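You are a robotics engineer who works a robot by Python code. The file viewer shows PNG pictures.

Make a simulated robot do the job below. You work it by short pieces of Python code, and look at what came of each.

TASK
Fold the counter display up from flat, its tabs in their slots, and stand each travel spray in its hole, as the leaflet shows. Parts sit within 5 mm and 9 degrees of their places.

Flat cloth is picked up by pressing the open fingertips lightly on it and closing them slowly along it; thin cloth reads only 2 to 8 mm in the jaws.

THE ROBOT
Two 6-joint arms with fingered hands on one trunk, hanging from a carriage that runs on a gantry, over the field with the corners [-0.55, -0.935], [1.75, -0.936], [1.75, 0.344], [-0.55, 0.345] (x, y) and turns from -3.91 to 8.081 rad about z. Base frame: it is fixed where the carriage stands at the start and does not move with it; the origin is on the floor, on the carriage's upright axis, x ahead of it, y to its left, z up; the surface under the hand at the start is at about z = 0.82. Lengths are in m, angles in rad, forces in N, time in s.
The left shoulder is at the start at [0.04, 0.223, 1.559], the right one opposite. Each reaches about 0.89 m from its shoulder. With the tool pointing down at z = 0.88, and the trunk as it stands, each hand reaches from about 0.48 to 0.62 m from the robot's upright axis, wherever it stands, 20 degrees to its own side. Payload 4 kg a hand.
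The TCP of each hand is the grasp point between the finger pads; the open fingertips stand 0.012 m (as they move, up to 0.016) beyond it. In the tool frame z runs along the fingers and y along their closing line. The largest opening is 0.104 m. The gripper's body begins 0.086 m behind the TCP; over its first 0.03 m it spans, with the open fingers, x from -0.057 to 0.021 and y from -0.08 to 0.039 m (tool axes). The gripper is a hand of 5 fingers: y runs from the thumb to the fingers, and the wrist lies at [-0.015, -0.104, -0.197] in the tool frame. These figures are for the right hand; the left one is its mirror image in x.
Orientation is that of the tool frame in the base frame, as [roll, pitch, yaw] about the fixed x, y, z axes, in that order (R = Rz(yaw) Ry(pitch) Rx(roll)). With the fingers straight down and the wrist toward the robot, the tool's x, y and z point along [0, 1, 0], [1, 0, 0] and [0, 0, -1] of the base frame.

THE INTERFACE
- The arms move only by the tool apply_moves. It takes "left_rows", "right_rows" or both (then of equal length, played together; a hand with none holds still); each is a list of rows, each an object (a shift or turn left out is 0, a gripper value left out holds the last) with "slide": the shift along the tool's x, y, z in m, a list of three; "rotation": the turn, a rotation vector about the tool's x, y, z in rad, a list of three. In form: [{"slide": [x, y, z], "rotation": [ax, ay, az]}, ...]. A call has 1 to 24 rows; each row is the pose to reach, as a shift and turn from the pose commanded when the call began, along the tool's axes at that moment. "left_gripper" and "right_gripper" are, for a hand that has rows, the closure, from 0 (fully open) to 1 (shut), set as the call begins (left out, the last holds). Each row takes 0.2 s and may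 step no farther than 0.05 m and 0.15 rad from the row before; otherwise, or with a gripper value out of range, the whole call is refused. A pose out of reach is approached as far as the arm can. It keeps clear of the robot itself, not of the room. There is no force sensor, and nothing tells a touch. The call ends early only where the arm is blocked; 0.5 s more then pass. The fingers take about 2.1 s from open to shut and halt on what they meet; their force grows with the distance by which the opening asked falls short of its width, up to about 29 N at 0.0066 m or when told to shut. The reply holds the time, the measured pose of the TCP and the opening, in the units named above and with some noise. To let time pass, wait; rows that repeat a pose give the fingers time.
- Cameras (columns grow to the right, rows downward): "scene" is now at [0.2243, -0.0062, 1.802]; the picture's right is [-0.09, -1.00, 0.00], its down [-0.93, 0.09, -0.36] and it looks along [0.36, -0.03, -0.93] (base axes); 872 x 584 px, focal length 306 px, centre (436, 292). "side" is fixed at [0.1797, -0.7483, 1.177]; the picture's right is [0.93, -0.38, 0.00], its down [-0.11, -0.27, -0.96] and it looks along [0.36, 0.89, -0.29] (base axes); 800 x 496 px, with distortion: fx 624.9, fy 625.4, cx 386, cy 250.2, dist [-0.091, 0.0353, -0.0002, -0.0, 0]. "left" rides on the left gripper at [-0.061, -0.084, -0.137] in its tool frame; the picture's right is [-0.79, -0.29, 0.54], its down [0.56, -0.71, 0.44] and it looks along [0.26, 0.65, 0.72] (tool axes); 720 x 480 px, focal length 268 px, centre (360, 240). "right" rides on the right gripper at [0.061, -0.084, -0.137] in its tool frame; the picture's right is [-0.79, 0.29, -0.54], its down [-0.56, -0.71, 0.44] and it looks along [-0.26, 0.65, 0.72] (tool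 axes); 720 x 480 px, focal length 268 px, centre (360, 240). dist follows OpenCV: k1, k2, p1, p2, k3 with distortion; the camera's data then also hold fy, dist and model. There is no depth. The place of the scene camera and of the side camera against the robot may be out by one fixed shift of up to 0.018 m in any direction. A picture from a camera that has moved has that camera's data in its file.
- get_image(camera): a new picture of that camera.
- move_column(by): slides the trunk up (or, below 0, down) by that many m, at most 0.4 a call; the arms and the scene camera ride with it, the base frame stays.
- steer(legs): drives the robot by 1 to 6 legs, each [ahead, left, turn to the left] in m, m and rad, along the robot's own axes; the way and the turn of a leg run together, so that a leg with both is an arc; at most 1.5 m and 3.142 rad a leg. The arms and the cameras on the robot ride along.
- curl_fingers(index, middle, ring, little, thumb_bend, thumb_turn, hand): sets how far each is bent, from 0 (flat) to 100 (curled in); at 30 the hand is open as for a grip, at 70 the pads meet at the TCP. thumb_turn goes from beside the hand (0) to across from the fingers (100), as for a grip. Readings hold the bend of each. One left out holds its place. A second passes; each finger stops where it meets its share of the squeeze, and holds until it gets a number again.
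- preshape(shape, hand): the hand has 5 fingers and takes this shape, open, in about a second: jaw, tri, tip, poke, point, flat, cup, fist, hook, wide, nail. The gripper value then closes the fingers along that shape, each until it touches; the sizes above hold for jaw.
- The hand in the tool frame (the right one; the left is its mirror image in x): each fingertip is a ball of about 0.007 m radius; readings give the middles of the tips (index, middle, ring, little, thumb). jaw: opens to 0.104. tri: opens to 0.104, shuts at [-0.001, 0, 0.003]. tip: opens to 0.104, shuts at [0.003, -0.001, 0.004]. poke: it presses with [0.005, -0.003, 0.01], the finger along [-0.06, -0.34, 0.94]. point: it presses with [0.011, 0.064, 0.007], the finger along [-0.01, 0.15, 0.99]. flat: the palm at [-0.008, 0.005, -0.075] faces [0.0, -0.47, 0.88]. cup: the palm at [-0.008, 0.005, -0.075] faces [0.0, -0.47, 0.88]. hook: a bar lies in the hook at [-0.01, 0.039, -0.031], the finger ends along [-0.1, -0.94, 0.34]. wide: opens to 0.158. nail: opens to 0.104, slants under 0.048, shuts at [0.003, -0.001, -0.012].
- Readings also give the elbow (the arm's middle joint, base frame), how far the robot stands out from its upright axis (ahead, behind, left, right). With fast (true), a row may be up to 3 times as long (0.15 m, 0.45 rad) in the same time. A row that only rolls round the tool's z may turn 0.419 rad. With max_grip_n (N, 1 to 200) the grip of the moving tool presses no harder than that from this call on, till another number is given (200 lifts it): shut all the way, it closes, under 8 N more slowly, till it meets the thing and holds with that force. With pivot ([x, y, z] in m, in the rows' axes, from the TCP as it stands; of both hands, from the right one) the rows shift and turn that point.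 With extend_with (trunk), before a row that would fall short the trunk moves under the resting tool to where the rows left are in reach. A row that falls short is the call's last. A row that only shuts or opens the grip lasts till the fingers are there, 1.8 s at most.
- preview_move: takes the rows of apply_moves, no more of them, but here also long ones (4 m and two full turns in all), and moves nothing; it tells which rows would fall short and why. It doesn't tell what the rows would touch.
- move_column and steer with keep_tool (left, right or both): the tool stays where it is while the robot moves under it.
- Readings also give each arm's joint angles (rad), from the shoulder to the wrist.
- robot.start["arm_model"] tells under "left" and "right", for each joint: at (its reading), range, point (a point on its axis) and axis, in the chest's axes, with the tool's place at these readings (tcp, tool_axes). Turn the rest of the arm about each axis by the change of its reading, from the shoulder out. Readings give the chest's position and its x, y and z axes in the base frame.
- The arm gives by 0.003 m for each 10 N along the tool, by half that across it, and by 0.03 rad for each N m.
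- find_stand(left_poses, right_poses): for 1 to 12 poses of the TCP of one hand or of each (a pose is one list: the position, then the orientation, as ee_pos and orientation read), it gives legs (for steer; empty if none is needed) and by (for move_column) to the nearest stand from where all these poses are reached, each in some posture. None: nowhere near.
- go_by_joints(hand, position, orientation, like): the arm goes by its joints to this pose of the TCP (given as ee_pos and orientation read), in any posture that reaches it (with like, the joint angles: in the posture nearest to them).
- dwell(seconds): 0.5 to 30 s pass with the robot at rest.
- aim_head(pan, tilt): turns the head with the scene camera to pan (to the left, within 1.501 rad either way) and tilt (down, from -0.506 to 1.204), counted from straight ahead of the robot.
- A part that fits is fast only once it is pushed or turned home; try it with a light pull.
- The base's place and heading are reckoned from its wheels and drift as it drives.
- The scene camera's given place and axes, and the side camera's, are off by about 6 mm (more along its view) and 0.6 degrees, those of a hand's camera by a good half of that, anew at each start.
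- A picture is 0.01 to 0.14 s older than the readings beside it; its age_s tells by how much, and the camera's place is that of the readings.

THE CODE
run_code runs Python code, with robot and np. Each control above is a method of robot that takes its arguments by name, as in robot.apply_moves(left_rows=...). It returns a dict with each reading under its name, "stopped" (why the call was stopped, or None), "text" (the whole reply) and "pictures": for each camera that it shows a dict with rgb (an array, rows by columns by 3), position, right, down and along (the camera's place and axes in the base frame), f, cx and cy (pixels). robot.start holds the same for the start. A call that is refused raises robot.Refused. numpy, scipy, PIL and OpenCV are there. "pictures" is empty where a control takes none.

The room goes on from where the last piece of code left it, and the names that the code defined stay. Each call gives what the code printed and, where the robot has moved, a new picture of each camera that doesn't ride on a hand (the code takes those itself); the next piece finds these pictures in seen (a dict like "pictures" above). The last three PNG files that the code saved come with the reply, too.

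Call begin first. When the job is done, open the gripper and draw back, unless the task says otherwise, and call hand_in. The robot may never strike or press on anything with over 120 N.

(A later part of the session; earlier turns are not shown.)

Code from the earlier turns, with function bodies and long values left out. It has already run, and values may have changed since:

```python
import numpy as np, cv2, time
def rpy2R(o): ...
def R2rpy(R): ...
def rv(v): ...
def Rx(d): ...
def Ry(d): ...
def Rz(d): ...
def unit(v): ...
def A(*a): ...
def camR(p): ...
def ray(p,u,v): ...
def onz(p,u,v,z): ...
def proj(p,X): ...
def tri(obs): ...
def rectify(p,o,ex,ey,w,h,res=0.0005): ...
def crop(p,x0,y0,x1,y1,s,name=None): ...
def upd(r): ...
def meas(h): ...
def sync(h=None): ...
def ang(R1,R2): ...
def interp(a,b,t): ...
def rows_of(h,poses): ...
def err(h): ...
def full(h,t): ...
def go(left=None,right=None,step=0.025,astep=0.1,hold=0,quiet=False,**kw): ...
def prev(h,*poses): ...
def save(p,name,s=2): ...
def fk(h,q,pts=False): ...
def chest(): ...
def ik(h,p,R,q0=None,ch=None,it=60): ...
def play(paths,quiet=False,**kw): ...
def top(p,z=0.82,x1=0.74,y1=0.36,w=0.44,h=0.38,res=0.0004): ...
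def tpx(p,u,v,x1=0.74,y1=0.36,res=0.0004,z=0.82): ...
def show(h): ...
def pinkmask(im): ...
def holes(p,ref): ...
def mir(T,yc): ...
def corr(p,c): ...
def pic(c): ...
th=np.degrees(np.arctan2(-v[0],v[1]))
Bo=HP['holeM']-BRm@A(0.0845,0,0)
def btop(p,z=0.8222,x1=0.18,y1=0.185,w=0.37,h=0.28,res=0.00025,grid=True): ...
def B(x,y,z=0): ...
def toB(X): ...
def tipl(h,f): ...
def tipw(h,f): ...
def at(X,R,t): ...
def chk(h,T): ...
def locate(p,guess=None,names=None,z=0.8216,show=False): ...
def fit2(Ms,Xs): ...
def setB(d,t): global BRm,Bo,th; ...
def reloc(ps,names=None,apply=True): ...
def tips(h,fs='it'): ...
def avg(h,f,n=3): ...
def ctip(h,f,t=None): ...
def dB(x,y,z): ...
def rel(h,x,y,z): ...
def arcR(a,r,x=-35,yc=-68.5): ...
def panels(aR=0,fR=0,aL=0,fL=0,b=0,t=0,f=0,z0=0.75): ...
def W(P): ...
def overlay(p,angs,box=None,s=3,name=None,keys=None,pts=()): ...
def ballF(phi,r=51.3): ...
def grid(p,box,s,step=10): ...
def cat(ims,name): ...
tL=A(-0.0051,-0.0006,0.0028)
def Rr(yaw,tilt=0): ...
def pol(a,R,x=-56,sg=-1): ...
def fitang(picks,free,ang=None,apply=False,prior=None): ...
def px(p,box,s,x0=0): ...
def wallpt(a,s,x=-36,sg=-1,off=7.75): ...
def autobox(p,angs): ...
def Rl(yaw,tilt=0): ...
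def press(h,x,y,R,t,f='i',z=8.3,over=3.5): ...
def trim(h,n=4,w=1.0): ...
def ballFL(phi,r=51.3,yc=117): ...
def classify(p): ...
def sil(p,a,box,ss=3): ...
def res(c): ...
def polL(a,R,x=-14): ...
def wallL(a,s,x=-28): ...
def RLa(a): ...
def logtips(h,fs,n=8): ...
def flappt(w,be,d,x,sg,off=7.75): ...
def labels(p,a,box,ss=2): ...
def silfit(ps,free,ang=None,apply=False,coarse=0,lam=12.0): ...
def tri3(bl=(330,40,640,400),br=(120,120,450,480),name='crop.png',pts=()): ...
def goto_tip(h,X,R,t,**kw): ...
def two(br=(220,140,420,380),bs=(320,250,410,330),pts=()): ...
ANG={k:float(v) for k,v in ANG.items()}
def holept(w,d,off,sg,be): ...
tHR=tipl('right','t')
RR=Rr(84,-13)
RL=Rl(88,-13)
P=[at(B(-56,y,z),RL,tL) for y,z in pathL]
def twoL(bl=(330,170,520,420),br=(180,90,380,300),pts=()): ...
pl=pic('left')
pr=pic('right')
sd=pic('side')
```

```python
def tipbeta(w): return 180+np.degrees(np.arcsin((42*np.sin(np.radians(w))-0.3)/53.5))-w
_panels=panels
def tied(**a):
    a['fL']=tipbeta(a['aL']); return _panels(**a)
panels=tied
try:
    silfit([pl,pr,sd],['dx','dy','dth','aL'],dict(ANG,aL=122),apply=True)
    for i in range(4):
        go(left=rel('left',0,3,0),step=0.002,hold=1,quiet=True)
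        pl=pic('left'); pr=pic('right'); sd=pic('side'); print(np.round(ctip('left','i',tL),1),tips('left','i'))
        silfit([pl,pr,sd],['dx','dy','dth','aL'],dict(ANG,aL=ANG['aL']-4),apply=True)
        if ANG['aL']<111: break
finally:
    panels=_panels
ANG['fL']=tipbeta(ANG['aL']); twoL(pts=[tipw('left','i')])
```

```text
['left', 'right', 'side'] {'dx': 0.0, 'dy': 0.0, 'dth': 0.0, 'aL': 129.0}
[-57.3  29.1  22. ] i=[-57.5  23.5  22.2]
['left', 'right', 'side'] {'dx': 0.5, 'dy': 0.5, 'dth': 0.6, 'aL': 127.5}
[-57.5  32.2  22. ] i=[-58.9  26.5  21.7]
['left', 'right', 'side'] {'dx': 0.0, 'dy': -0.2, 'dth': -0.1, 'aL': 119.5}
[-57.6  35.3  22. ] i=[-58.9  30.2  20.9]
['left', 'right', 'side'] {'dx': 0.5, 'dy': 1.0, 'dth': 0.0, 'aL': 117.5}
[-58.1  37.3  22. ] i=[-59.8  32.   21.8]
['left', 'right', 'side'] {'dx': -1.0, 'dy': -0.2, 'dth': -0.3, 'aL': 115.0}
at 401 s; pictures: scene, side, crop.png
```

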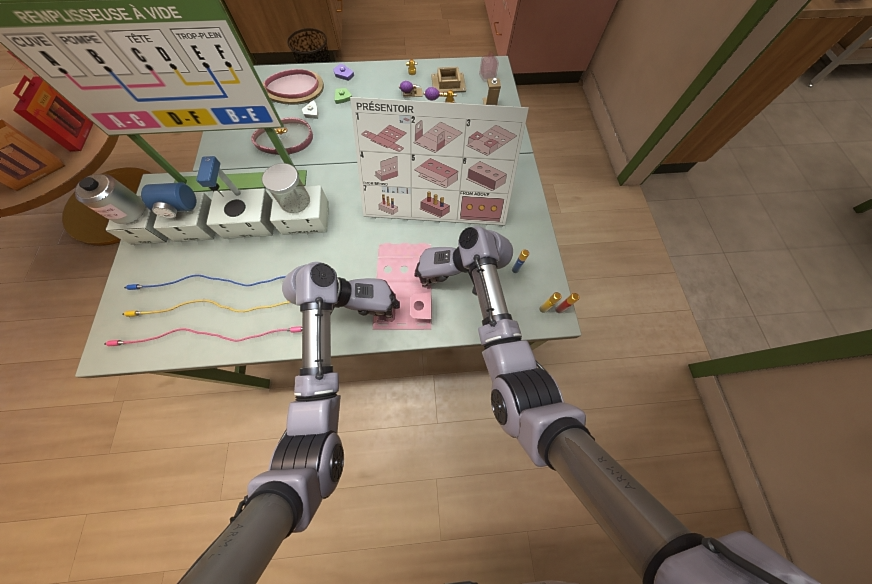

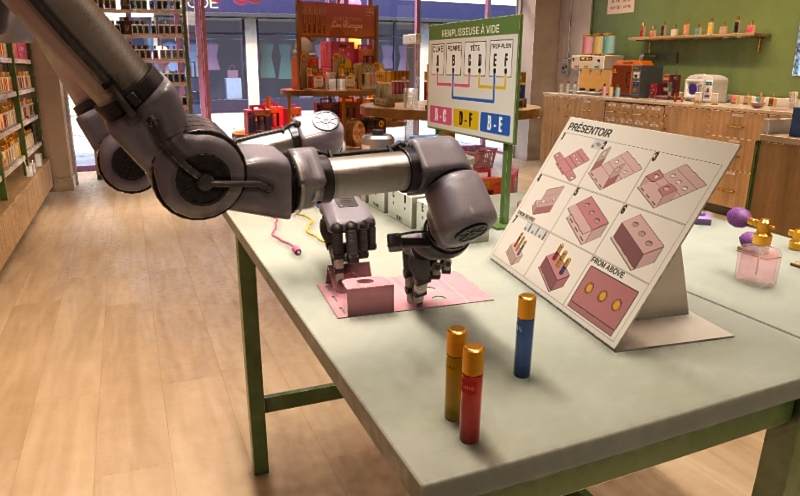

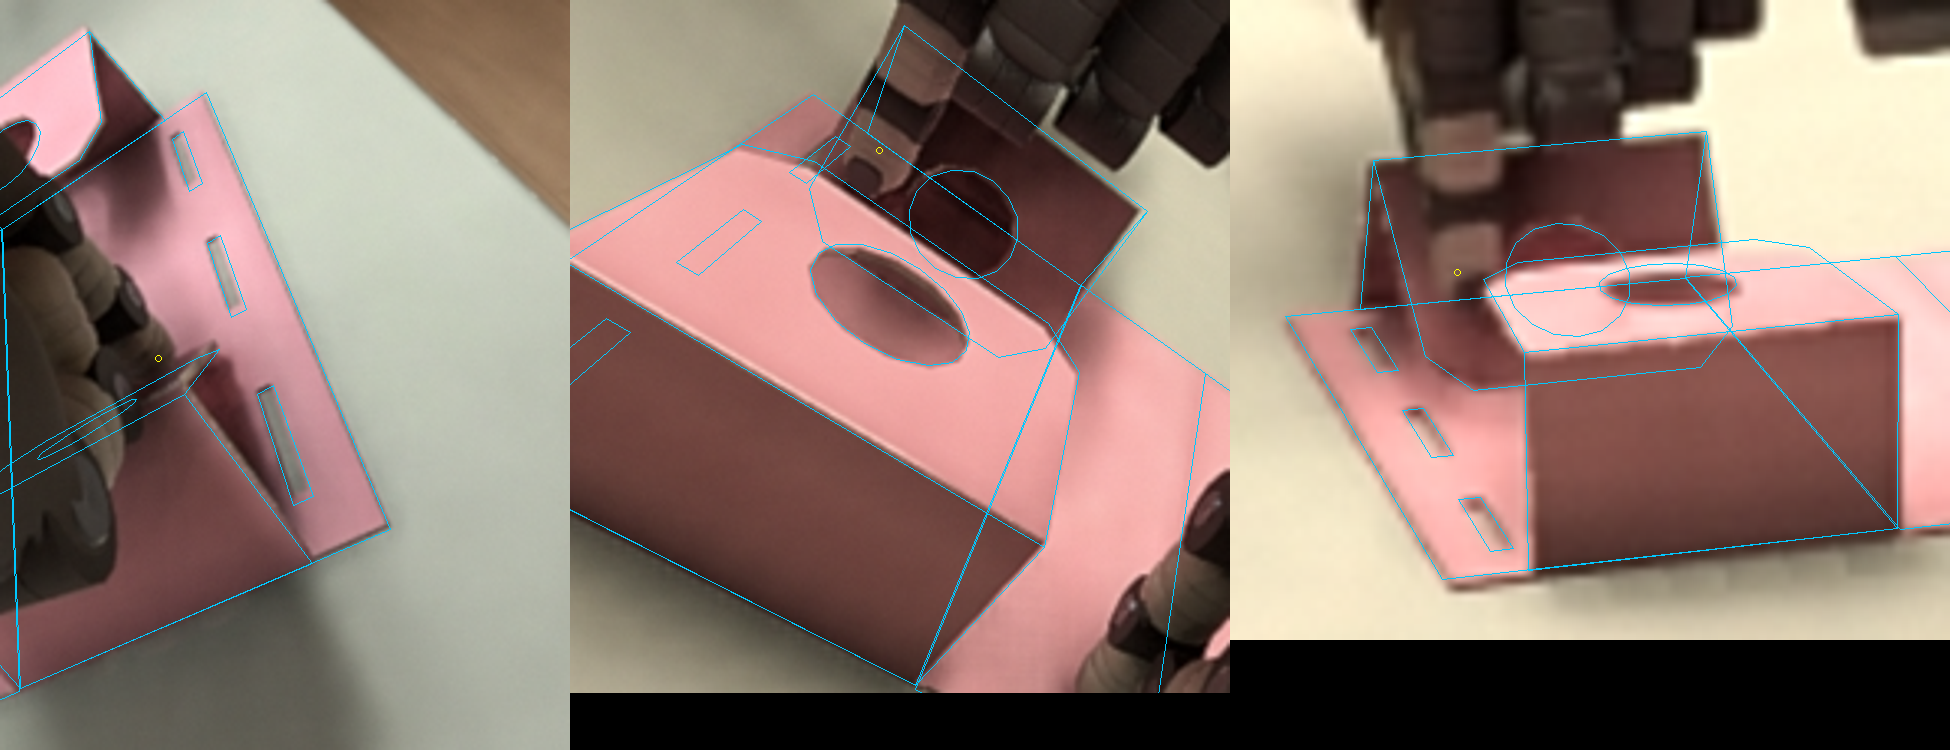

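```python
import dis
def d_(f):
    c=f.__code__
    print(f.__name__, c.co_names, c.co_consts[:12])
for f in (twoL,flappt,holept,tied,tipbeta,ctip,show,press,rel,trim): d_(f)
pl=pic('left');pr=pic('right');sd=pic('side')
twoL()
show('left');show('right')
print(np.round(toB(tipw('left','i')),1) if True else '')
```

```text
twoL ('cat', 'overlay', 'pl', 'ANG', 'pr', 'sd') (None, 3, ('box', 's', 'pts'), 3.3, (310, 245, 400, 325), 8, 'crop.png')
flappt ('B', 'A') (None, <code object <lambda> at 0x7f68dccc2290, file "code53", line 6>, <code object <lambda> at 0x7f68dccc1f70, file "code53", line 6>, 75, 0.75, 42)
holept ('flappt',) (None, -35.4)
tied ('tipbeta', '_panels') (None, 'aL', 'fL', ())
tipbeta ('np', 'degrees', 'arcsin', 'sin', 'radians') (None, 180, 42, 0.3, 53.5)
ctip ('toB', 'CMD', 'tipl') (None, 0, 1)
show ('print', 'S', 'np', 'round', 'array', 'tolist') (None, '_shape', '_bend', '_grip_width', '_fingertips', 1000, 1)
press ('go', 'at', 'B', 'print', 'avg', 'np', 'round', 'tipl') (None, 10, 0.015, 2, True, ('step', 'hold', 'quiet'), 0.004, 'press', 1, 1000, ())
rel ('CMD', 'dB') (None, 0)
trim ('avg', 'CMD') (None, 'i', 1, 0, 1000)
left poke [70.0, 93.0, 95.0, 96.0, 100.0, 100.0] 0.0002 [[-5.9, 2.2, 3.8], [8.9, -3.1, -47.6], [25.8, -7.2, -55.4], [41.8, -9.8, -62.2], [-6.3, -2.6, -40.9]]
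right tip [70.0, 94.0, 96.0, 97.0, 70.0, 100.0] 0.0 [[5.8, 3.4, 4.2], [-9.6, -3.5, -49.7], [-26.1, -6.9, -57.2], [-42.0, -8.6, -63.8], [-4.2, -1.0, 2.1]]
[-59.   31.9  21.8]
at 403 s; pictures: crop.png
```

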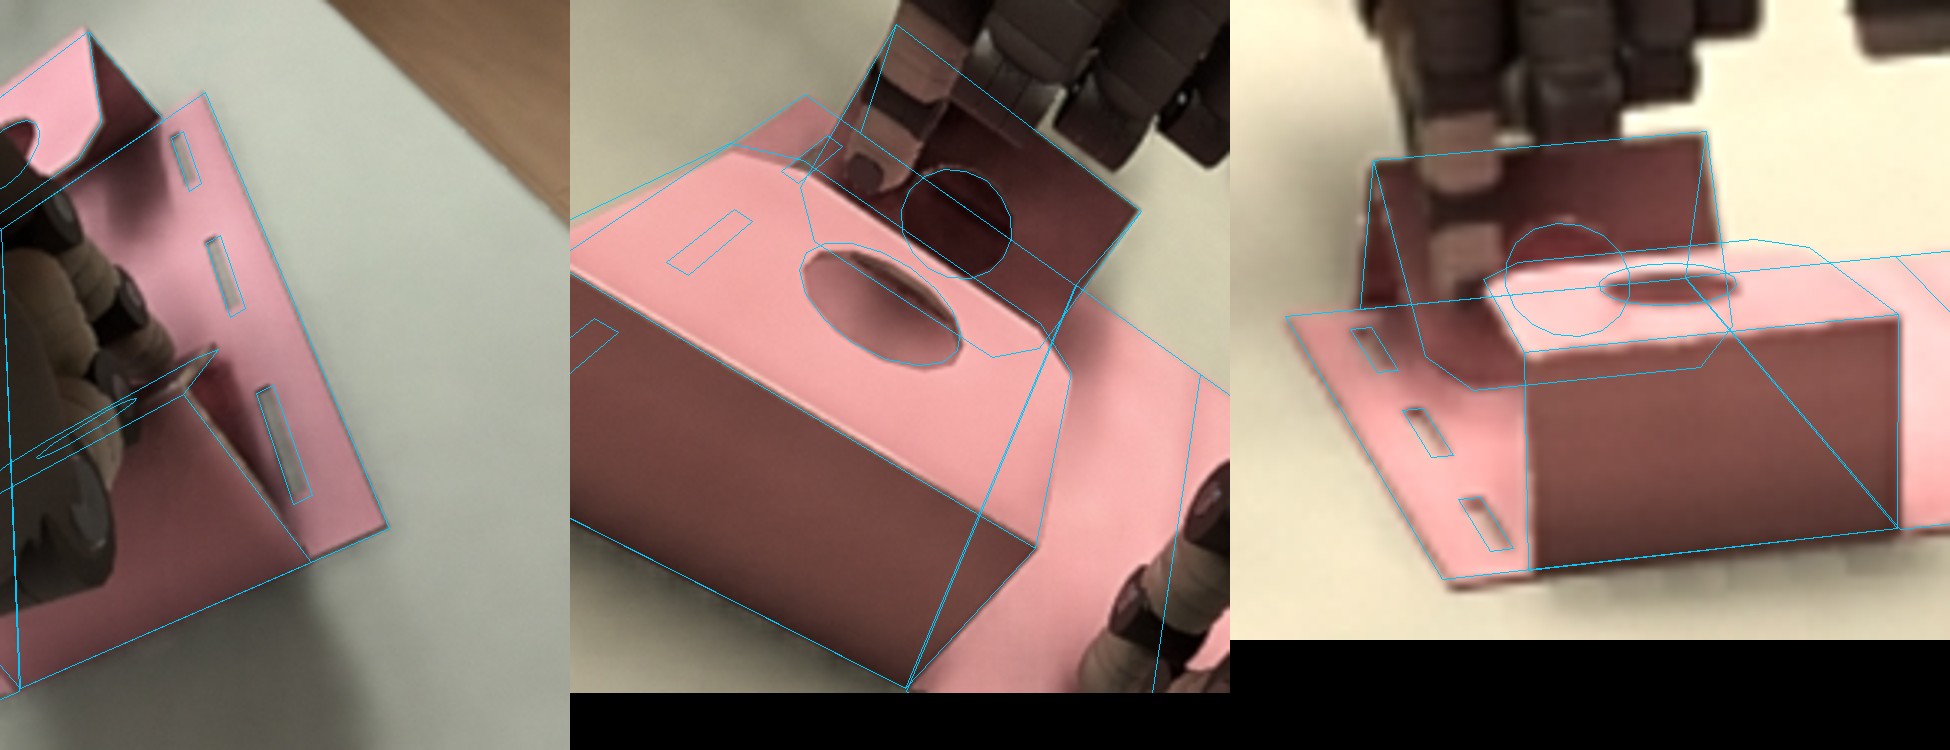

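```python
print(panels is _panels, ctip('left','i',tL) if True else '')
go(left=rel('left',0,3,0),step=0.002,hold=2,quiet=True)
pl=pic('left');pr=pic('right');sd=pic('side')
print(np.round(toB(tipw('left','i')),1), np.round(toB(tipw('right','i')),1))
panels=tied
try:
    r_=silfit([pr,sd],['aL'],apply=True)
    print(r_)
finally:
    panels=_panels
ANG['fL']=tipbeta(ANG['aL'])-ANG['aL'] if False else ANG['fL']
print(ANG, tipbeta(ANG['aL']))
```

```text
True [-57.2863  37.2092  22.    ]
[-58.9  34.8  21.6] [ 32.9 -59.5  10.1]
['right', 'side'] {'aL': 113.5}
{'aR': 90.5, 'fR': 91.0, 'aL': np.float64(113.5), 'fL': np.float64(109.90120655692715), 'b': 0.0, 't': 0.0, 'f': 0.0, 'dx': 0, 'dy': 0, 'dth': 0, 'dz': 0}
{'aR': 90.5, 'fR': 91.0, 'aL': 113.5, 'fL': 109.90120655692715, 'b': 0.0, 't': 0.0, 'f': 0.0} 112.08811529488605
at 406 s; pictures: scene, side
```

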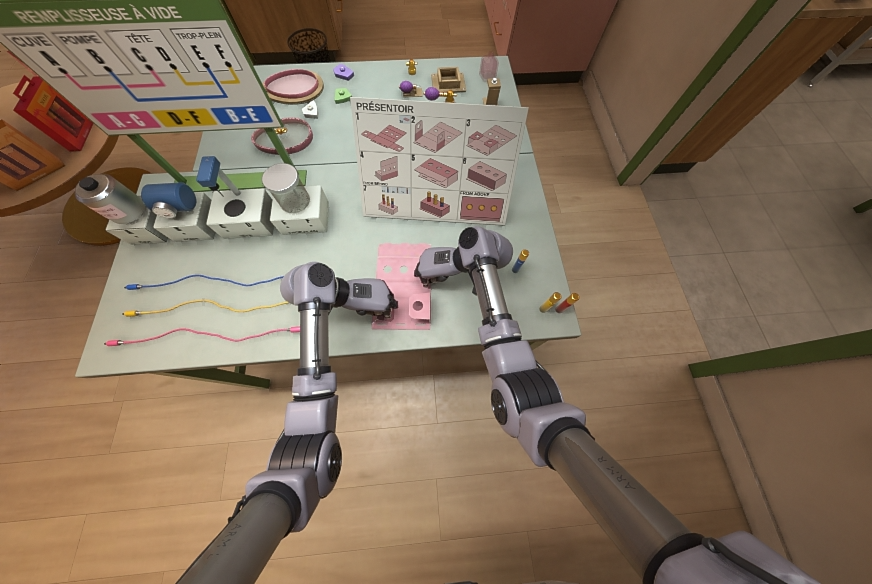

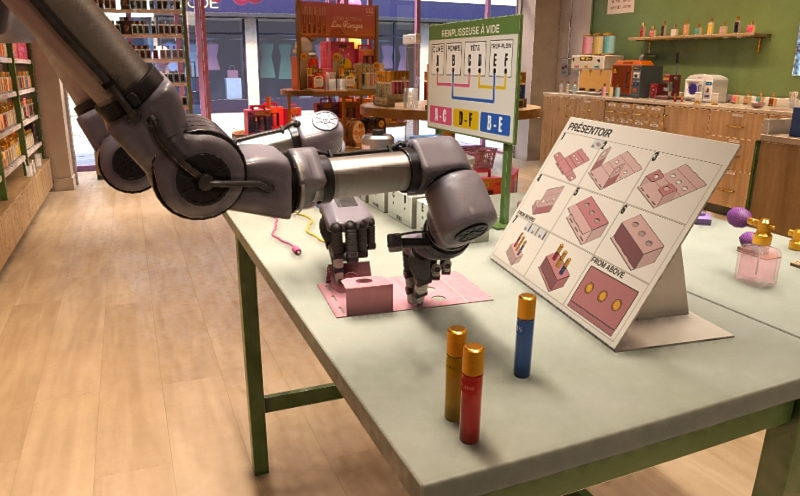

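```python
def stepL(dy,dz=0):
    global pl,pr,sd,panels
    go(left=rel('left',0,dy,dz),step=0.002,hold=2,quiet=True)
    pl=pic('left');pr=pic('right');sd=pic('side')
    panels=tied
    try:
        r_=silfit([pr,sd],['aL'],apply=True)
    finally:
        panels=_panels
    ANG['fL']=tipbeta(ANG['aL'])
    print('cmd',np.round(ctip('left','i',tL),1),'meas',np.round(toB(tipw('left','i')),1), np.round(toB(tipw('right','i')),1),ANG['aL'],round(ANG['fL'],1))
stepL(3);stepL(3)
twoL()
```

```text
['right', 'side'] {'aL': 109.5}
cmd [-57.3  43.2  22. ] meas [-58.   39.7  21.5] [ 32.6 -59.    9.6] 109.5 117.8
['right', 'side'] {'aL': 105.5}
cmd [-57.3  46.2  22. ] meas [-58.1  41.2  22.3] [ 32.6 -59.1   9.6] 105.5 123.2
at 414 s; pictures: scene, side, crop.png
```

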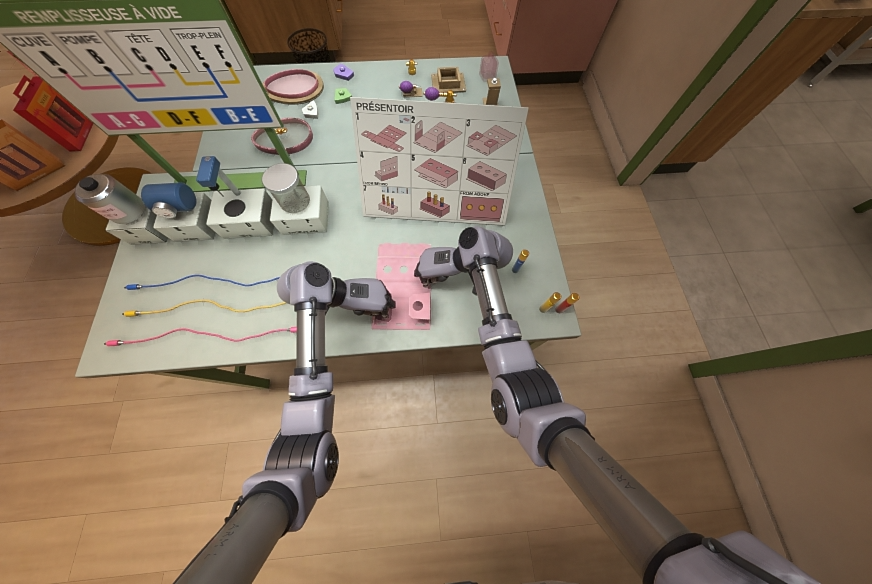

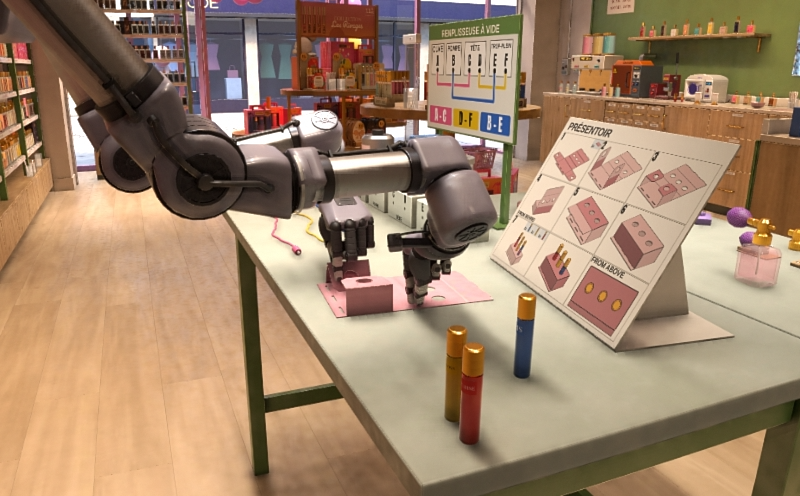

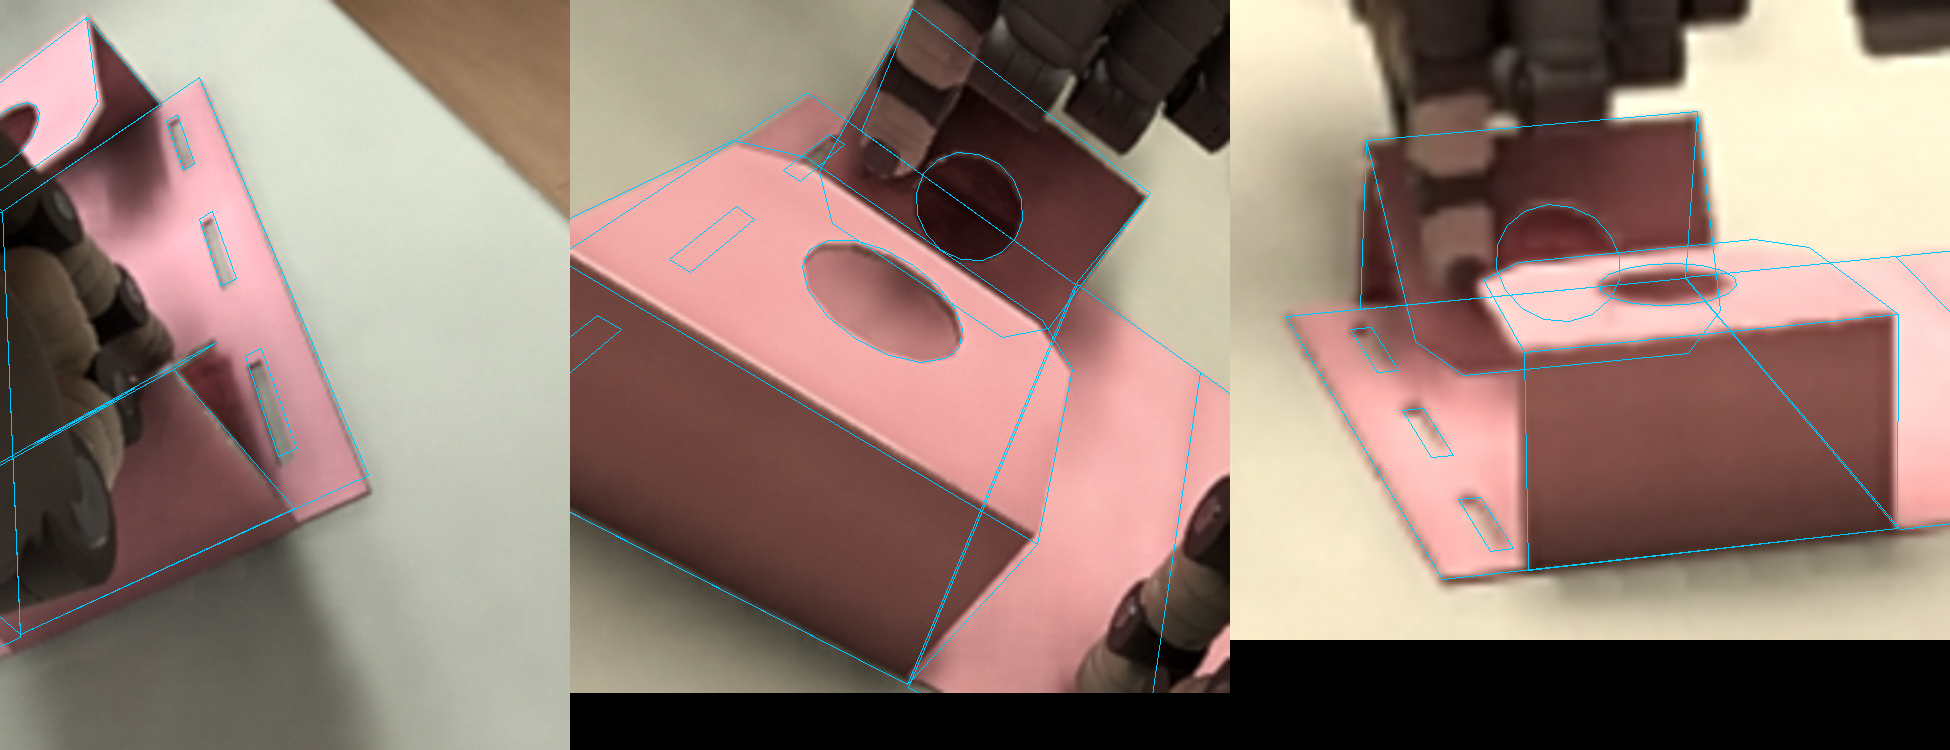

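```python
panels=tied
try:
    r_=silfit([pl,pr,sd],['dx','dy','dth','aL'],apply=True)
finally:
    panels=_panels
ANG['fL']=tipbeta(ANG['aL']); print(ANG,Bo,th)
twoL()
```

```text
['left', 'right', 'side'] {'dx': 0.2, 'dy': 1.8, 'dth': 0.0, 'aL': 102.0}
{'aR': 90.5, 'fR': 91.0, 'aL': 102.0, 'fL': np.float64(127.66597478139687), 'b': 0.0, 't': 0.0, 'f': 0.0} [0.5202 0.1094 0.8216] -4.979699339717997
at 414 s; pictures: crop.png
```

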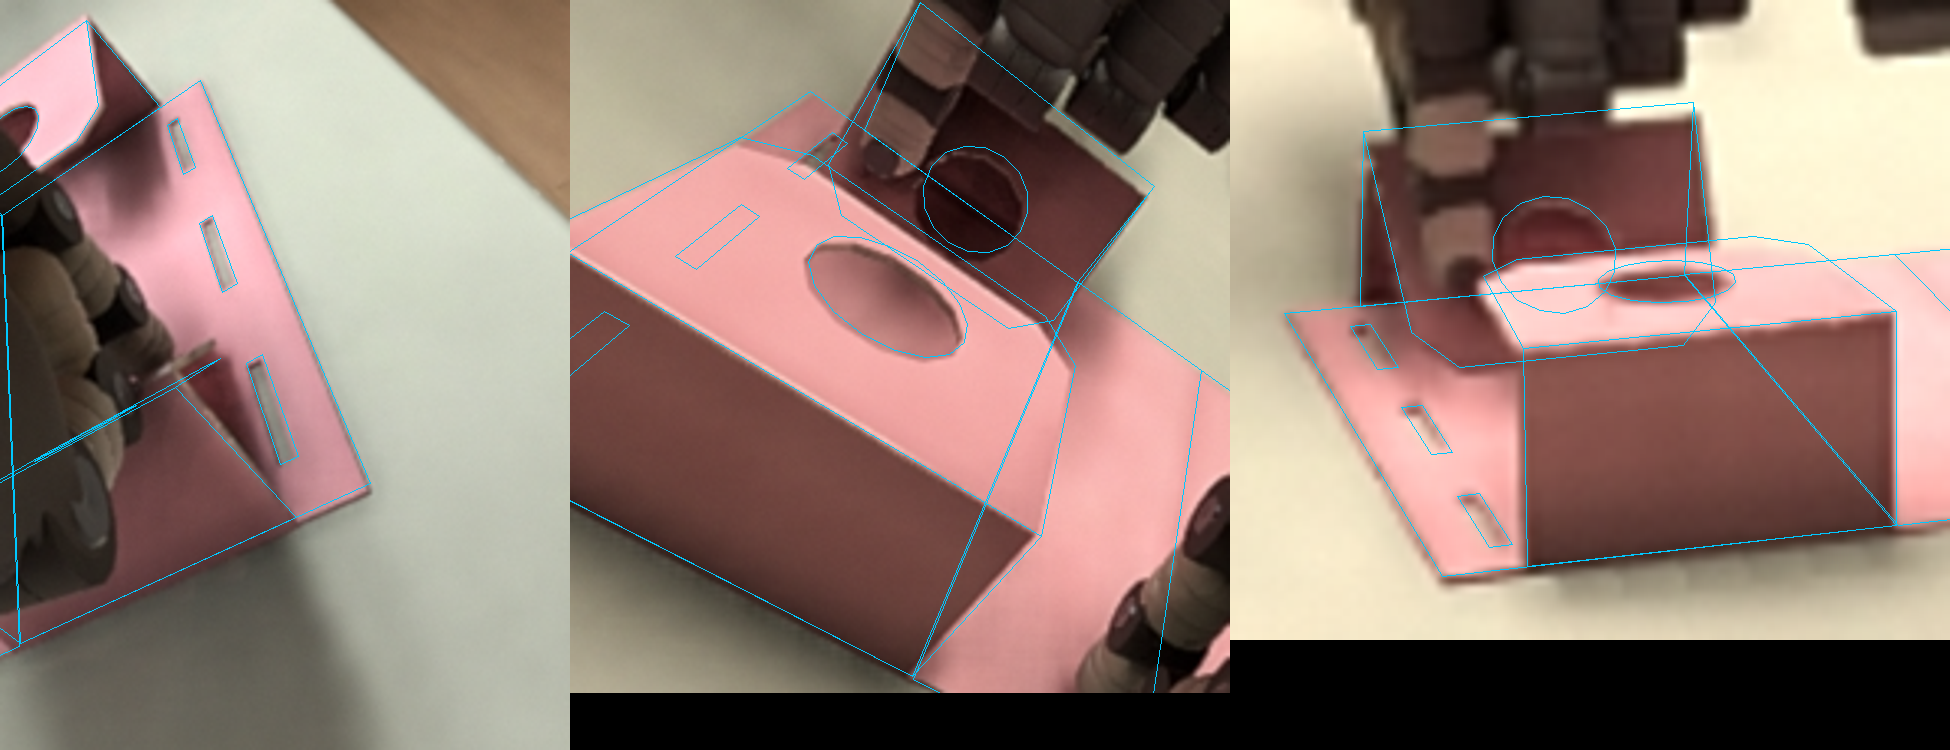

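```python
c=ctip('left','i',tL)
play({'left':[at(B(c[0],y,z),RL,tL) for y,z in [(43,23),(38,26),(33,32),(30,40),(30,50),(30,62),(30,75),(30,85),(30,85)]]},quiet=True)
pl=pic('left');pr=pic('right');sd=pic('side')
ANG['aL']=93;ANG['fL']=88
r_=silfit([pl,pr,sd],['dx','dy','dth','aL','fL'],apply=True)
print(ANG,Bo,th)
twoL(bl=(330,120,520,370))
```

```text
['left', 'right', 'side'] {'dx': -0.2, 'dy': 0.5, 'dth': -0.3, 'aL': 103.5, 'fL': 93.5}
{'aR': 90.5, 'fR': 91.0, 'aL': 103.5, 'fL': 93.5, 'b': 0.0, 't': 0.0, 'f': 0.0} [0.52   0.1099 0.8216] -5.279699339717997
at 420 s; pictures: scene, side, crop.png
```

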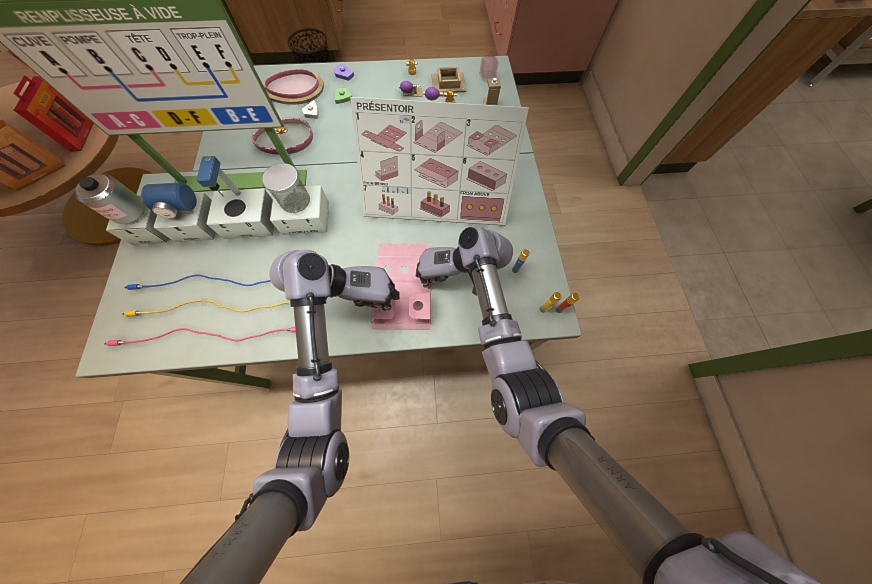

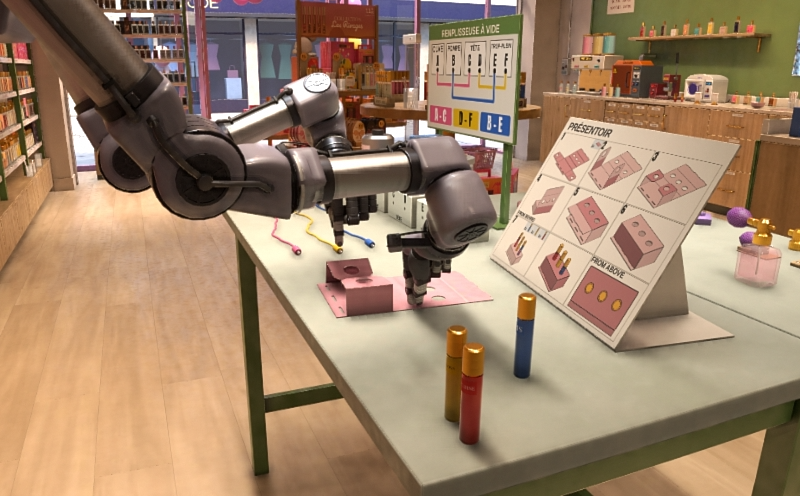

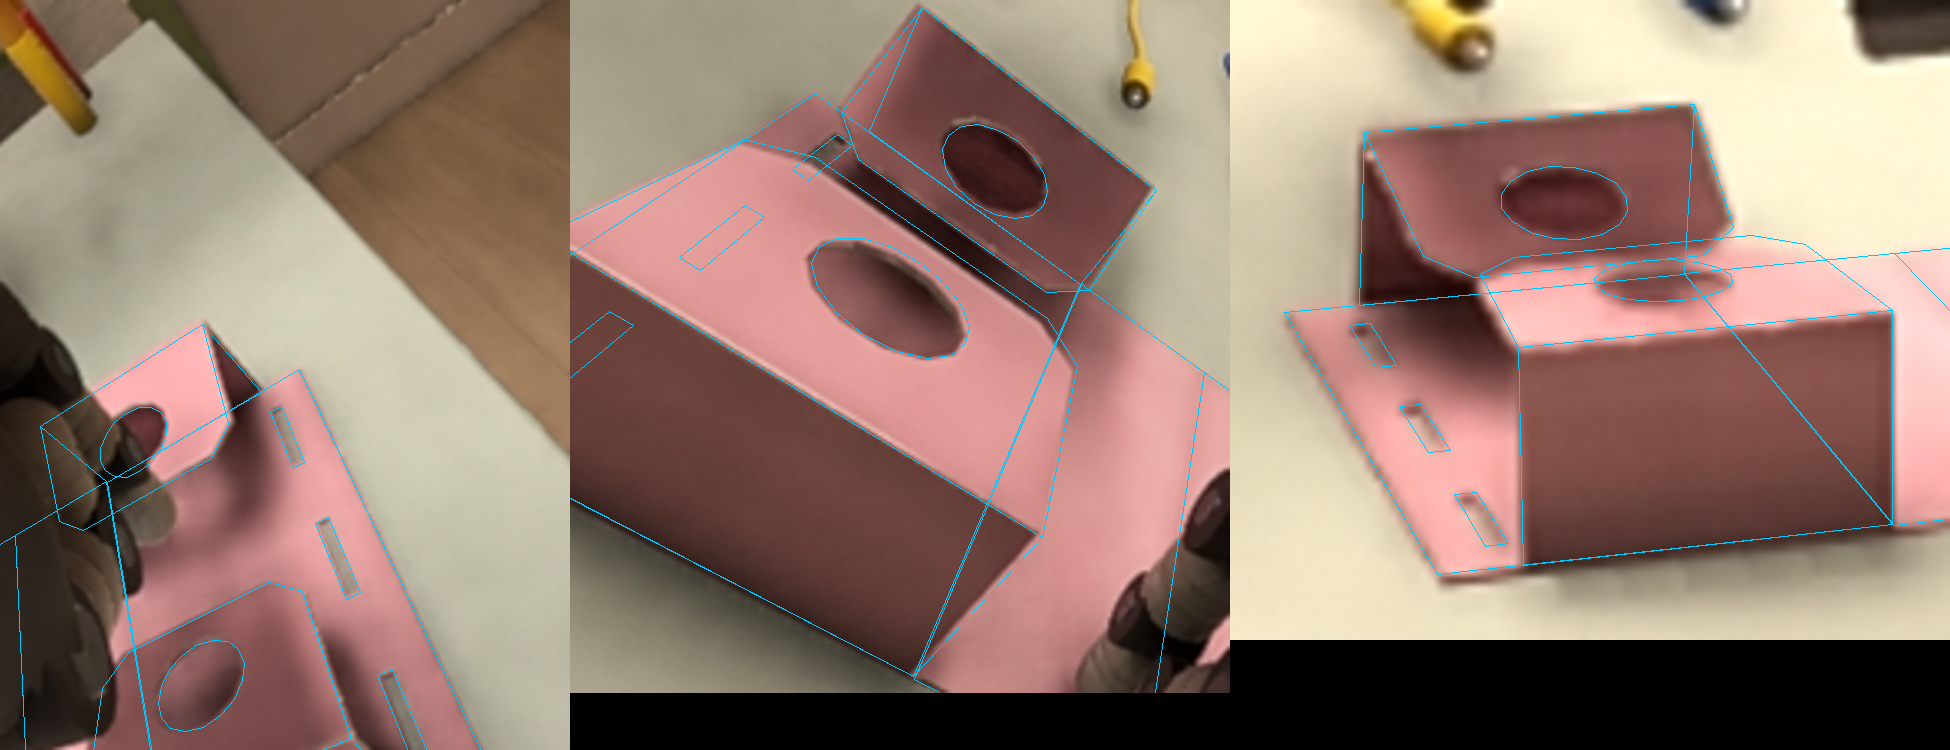

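```python
for a in [(103.5,31,20),(103.5,31,0),(103.5,25,0),(90,25,0),(77,25,0)]:
    print(a,np.round(toB(holept(a[0],a[1],a[2],1,93.5)),1))
P=[holept(103.5,31,o,1,93.5) for o in (30,20,12)]
go(left=at(P[0]+A(0,0,0.01),RL,tL),quiet=True)
go(left=at(P[2],RL,tL),step=0.008,hold=2,quiet=True)
print(np.round(toB(avg('left','i')),1) if False else np.round(toB(tipw('left','i')),1), np.round(toB(P[2]),1))
pl=pic('left');pr=pic('right');sd=pic('side')
twoL(bl=(330,170,520,420),pts=[tipw('left','i')])
```

```text
(103.5, 31, 20) [-35.4  29.7  51.7]
(103.5, 31, 0) [-35.4  35.5  32.5]
(103.5, 25, 0) [-35.4  41.3  34.3]
(90, 25, 0) [-35.4  50.   41.2]
(77, 25, 0) [-35.4  59.8  45.8]
[-35.6  33.2  43.1] [-35.4  32.   44. ]
at 427 s; pictures: scene, side, crop.png
```

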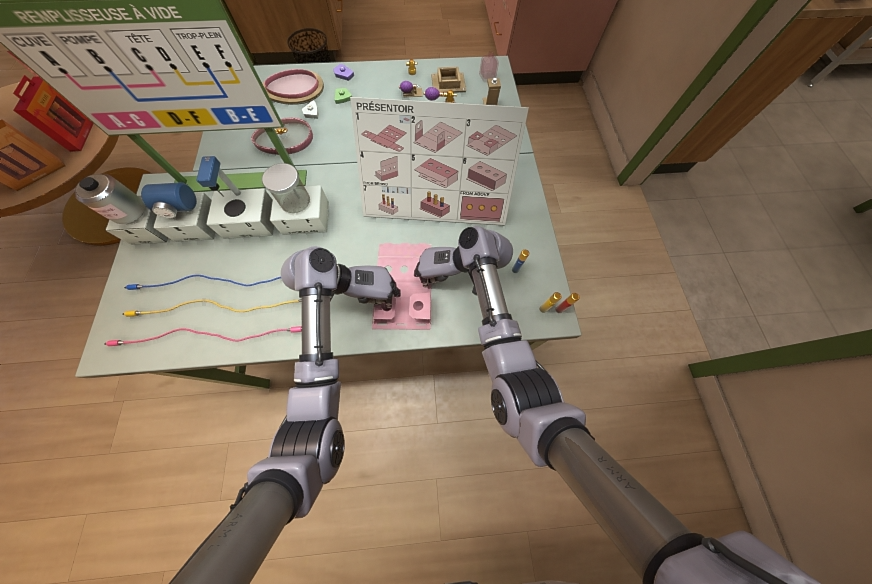

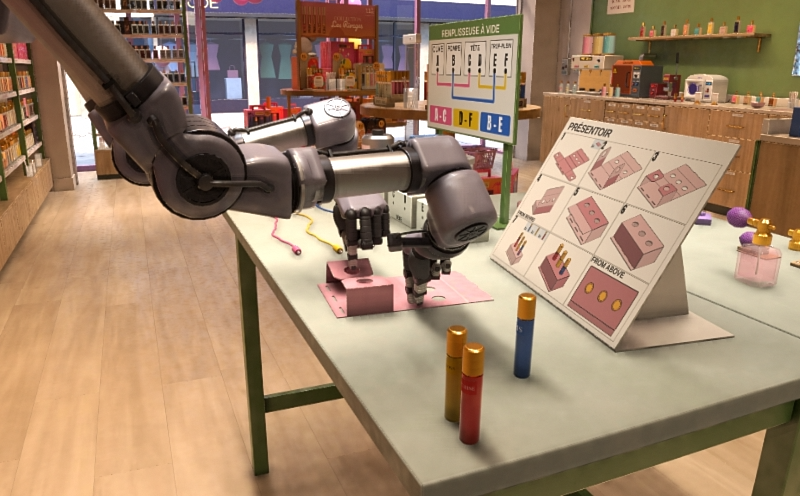

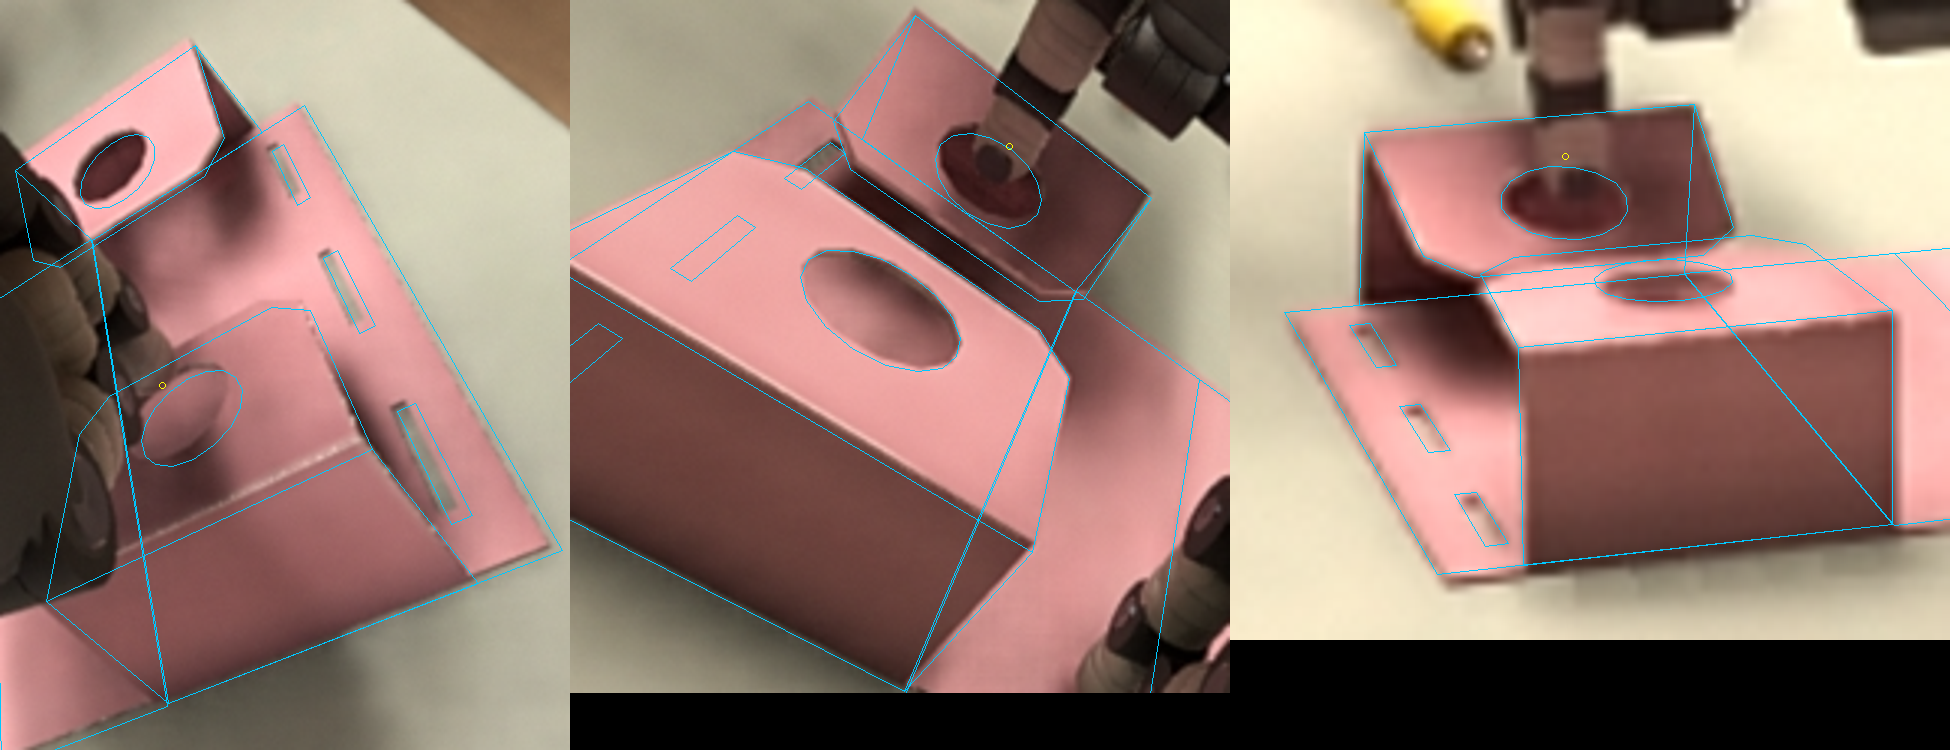

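```python
P=[holept(103.5,31,o,1,93.5) for o in (8,4,0,-2)]+[holept(103.5,28,-2,1,93.5),holept(103.5,25.5,-2,1,93.5)]+[holept(w,25.5,-2,1,93) for w in (100,96,92,88,85,85,85)]
play({'left':[at(p,RL,tL) for p in P]},quiet=True)
print(np.round(toB(tipw('left','i')),1), np.round(toB(P[-1]),1))
pl=pic('left');pr=pic('right');sd=pic('side')
ANG['aL']=86;ANG['fL']=93
r_=silfit([pl,pr,sd],['dx','dy','dth','aL','fL'],apply=False)
twoL(bl=(330,170,520,420),pts=[tipw('left','i')])
```

```text
[-37.2  50.8  41.7] [-35.4  53.1  41.5]
['left', 'right', 'side'] {'dx': 0.0, 'dy': 0.8, 'dth': -0.1, 'aL': 95.0, 'fL': 88.0}
at 433 s; pictures: scene, side, crop.png
```

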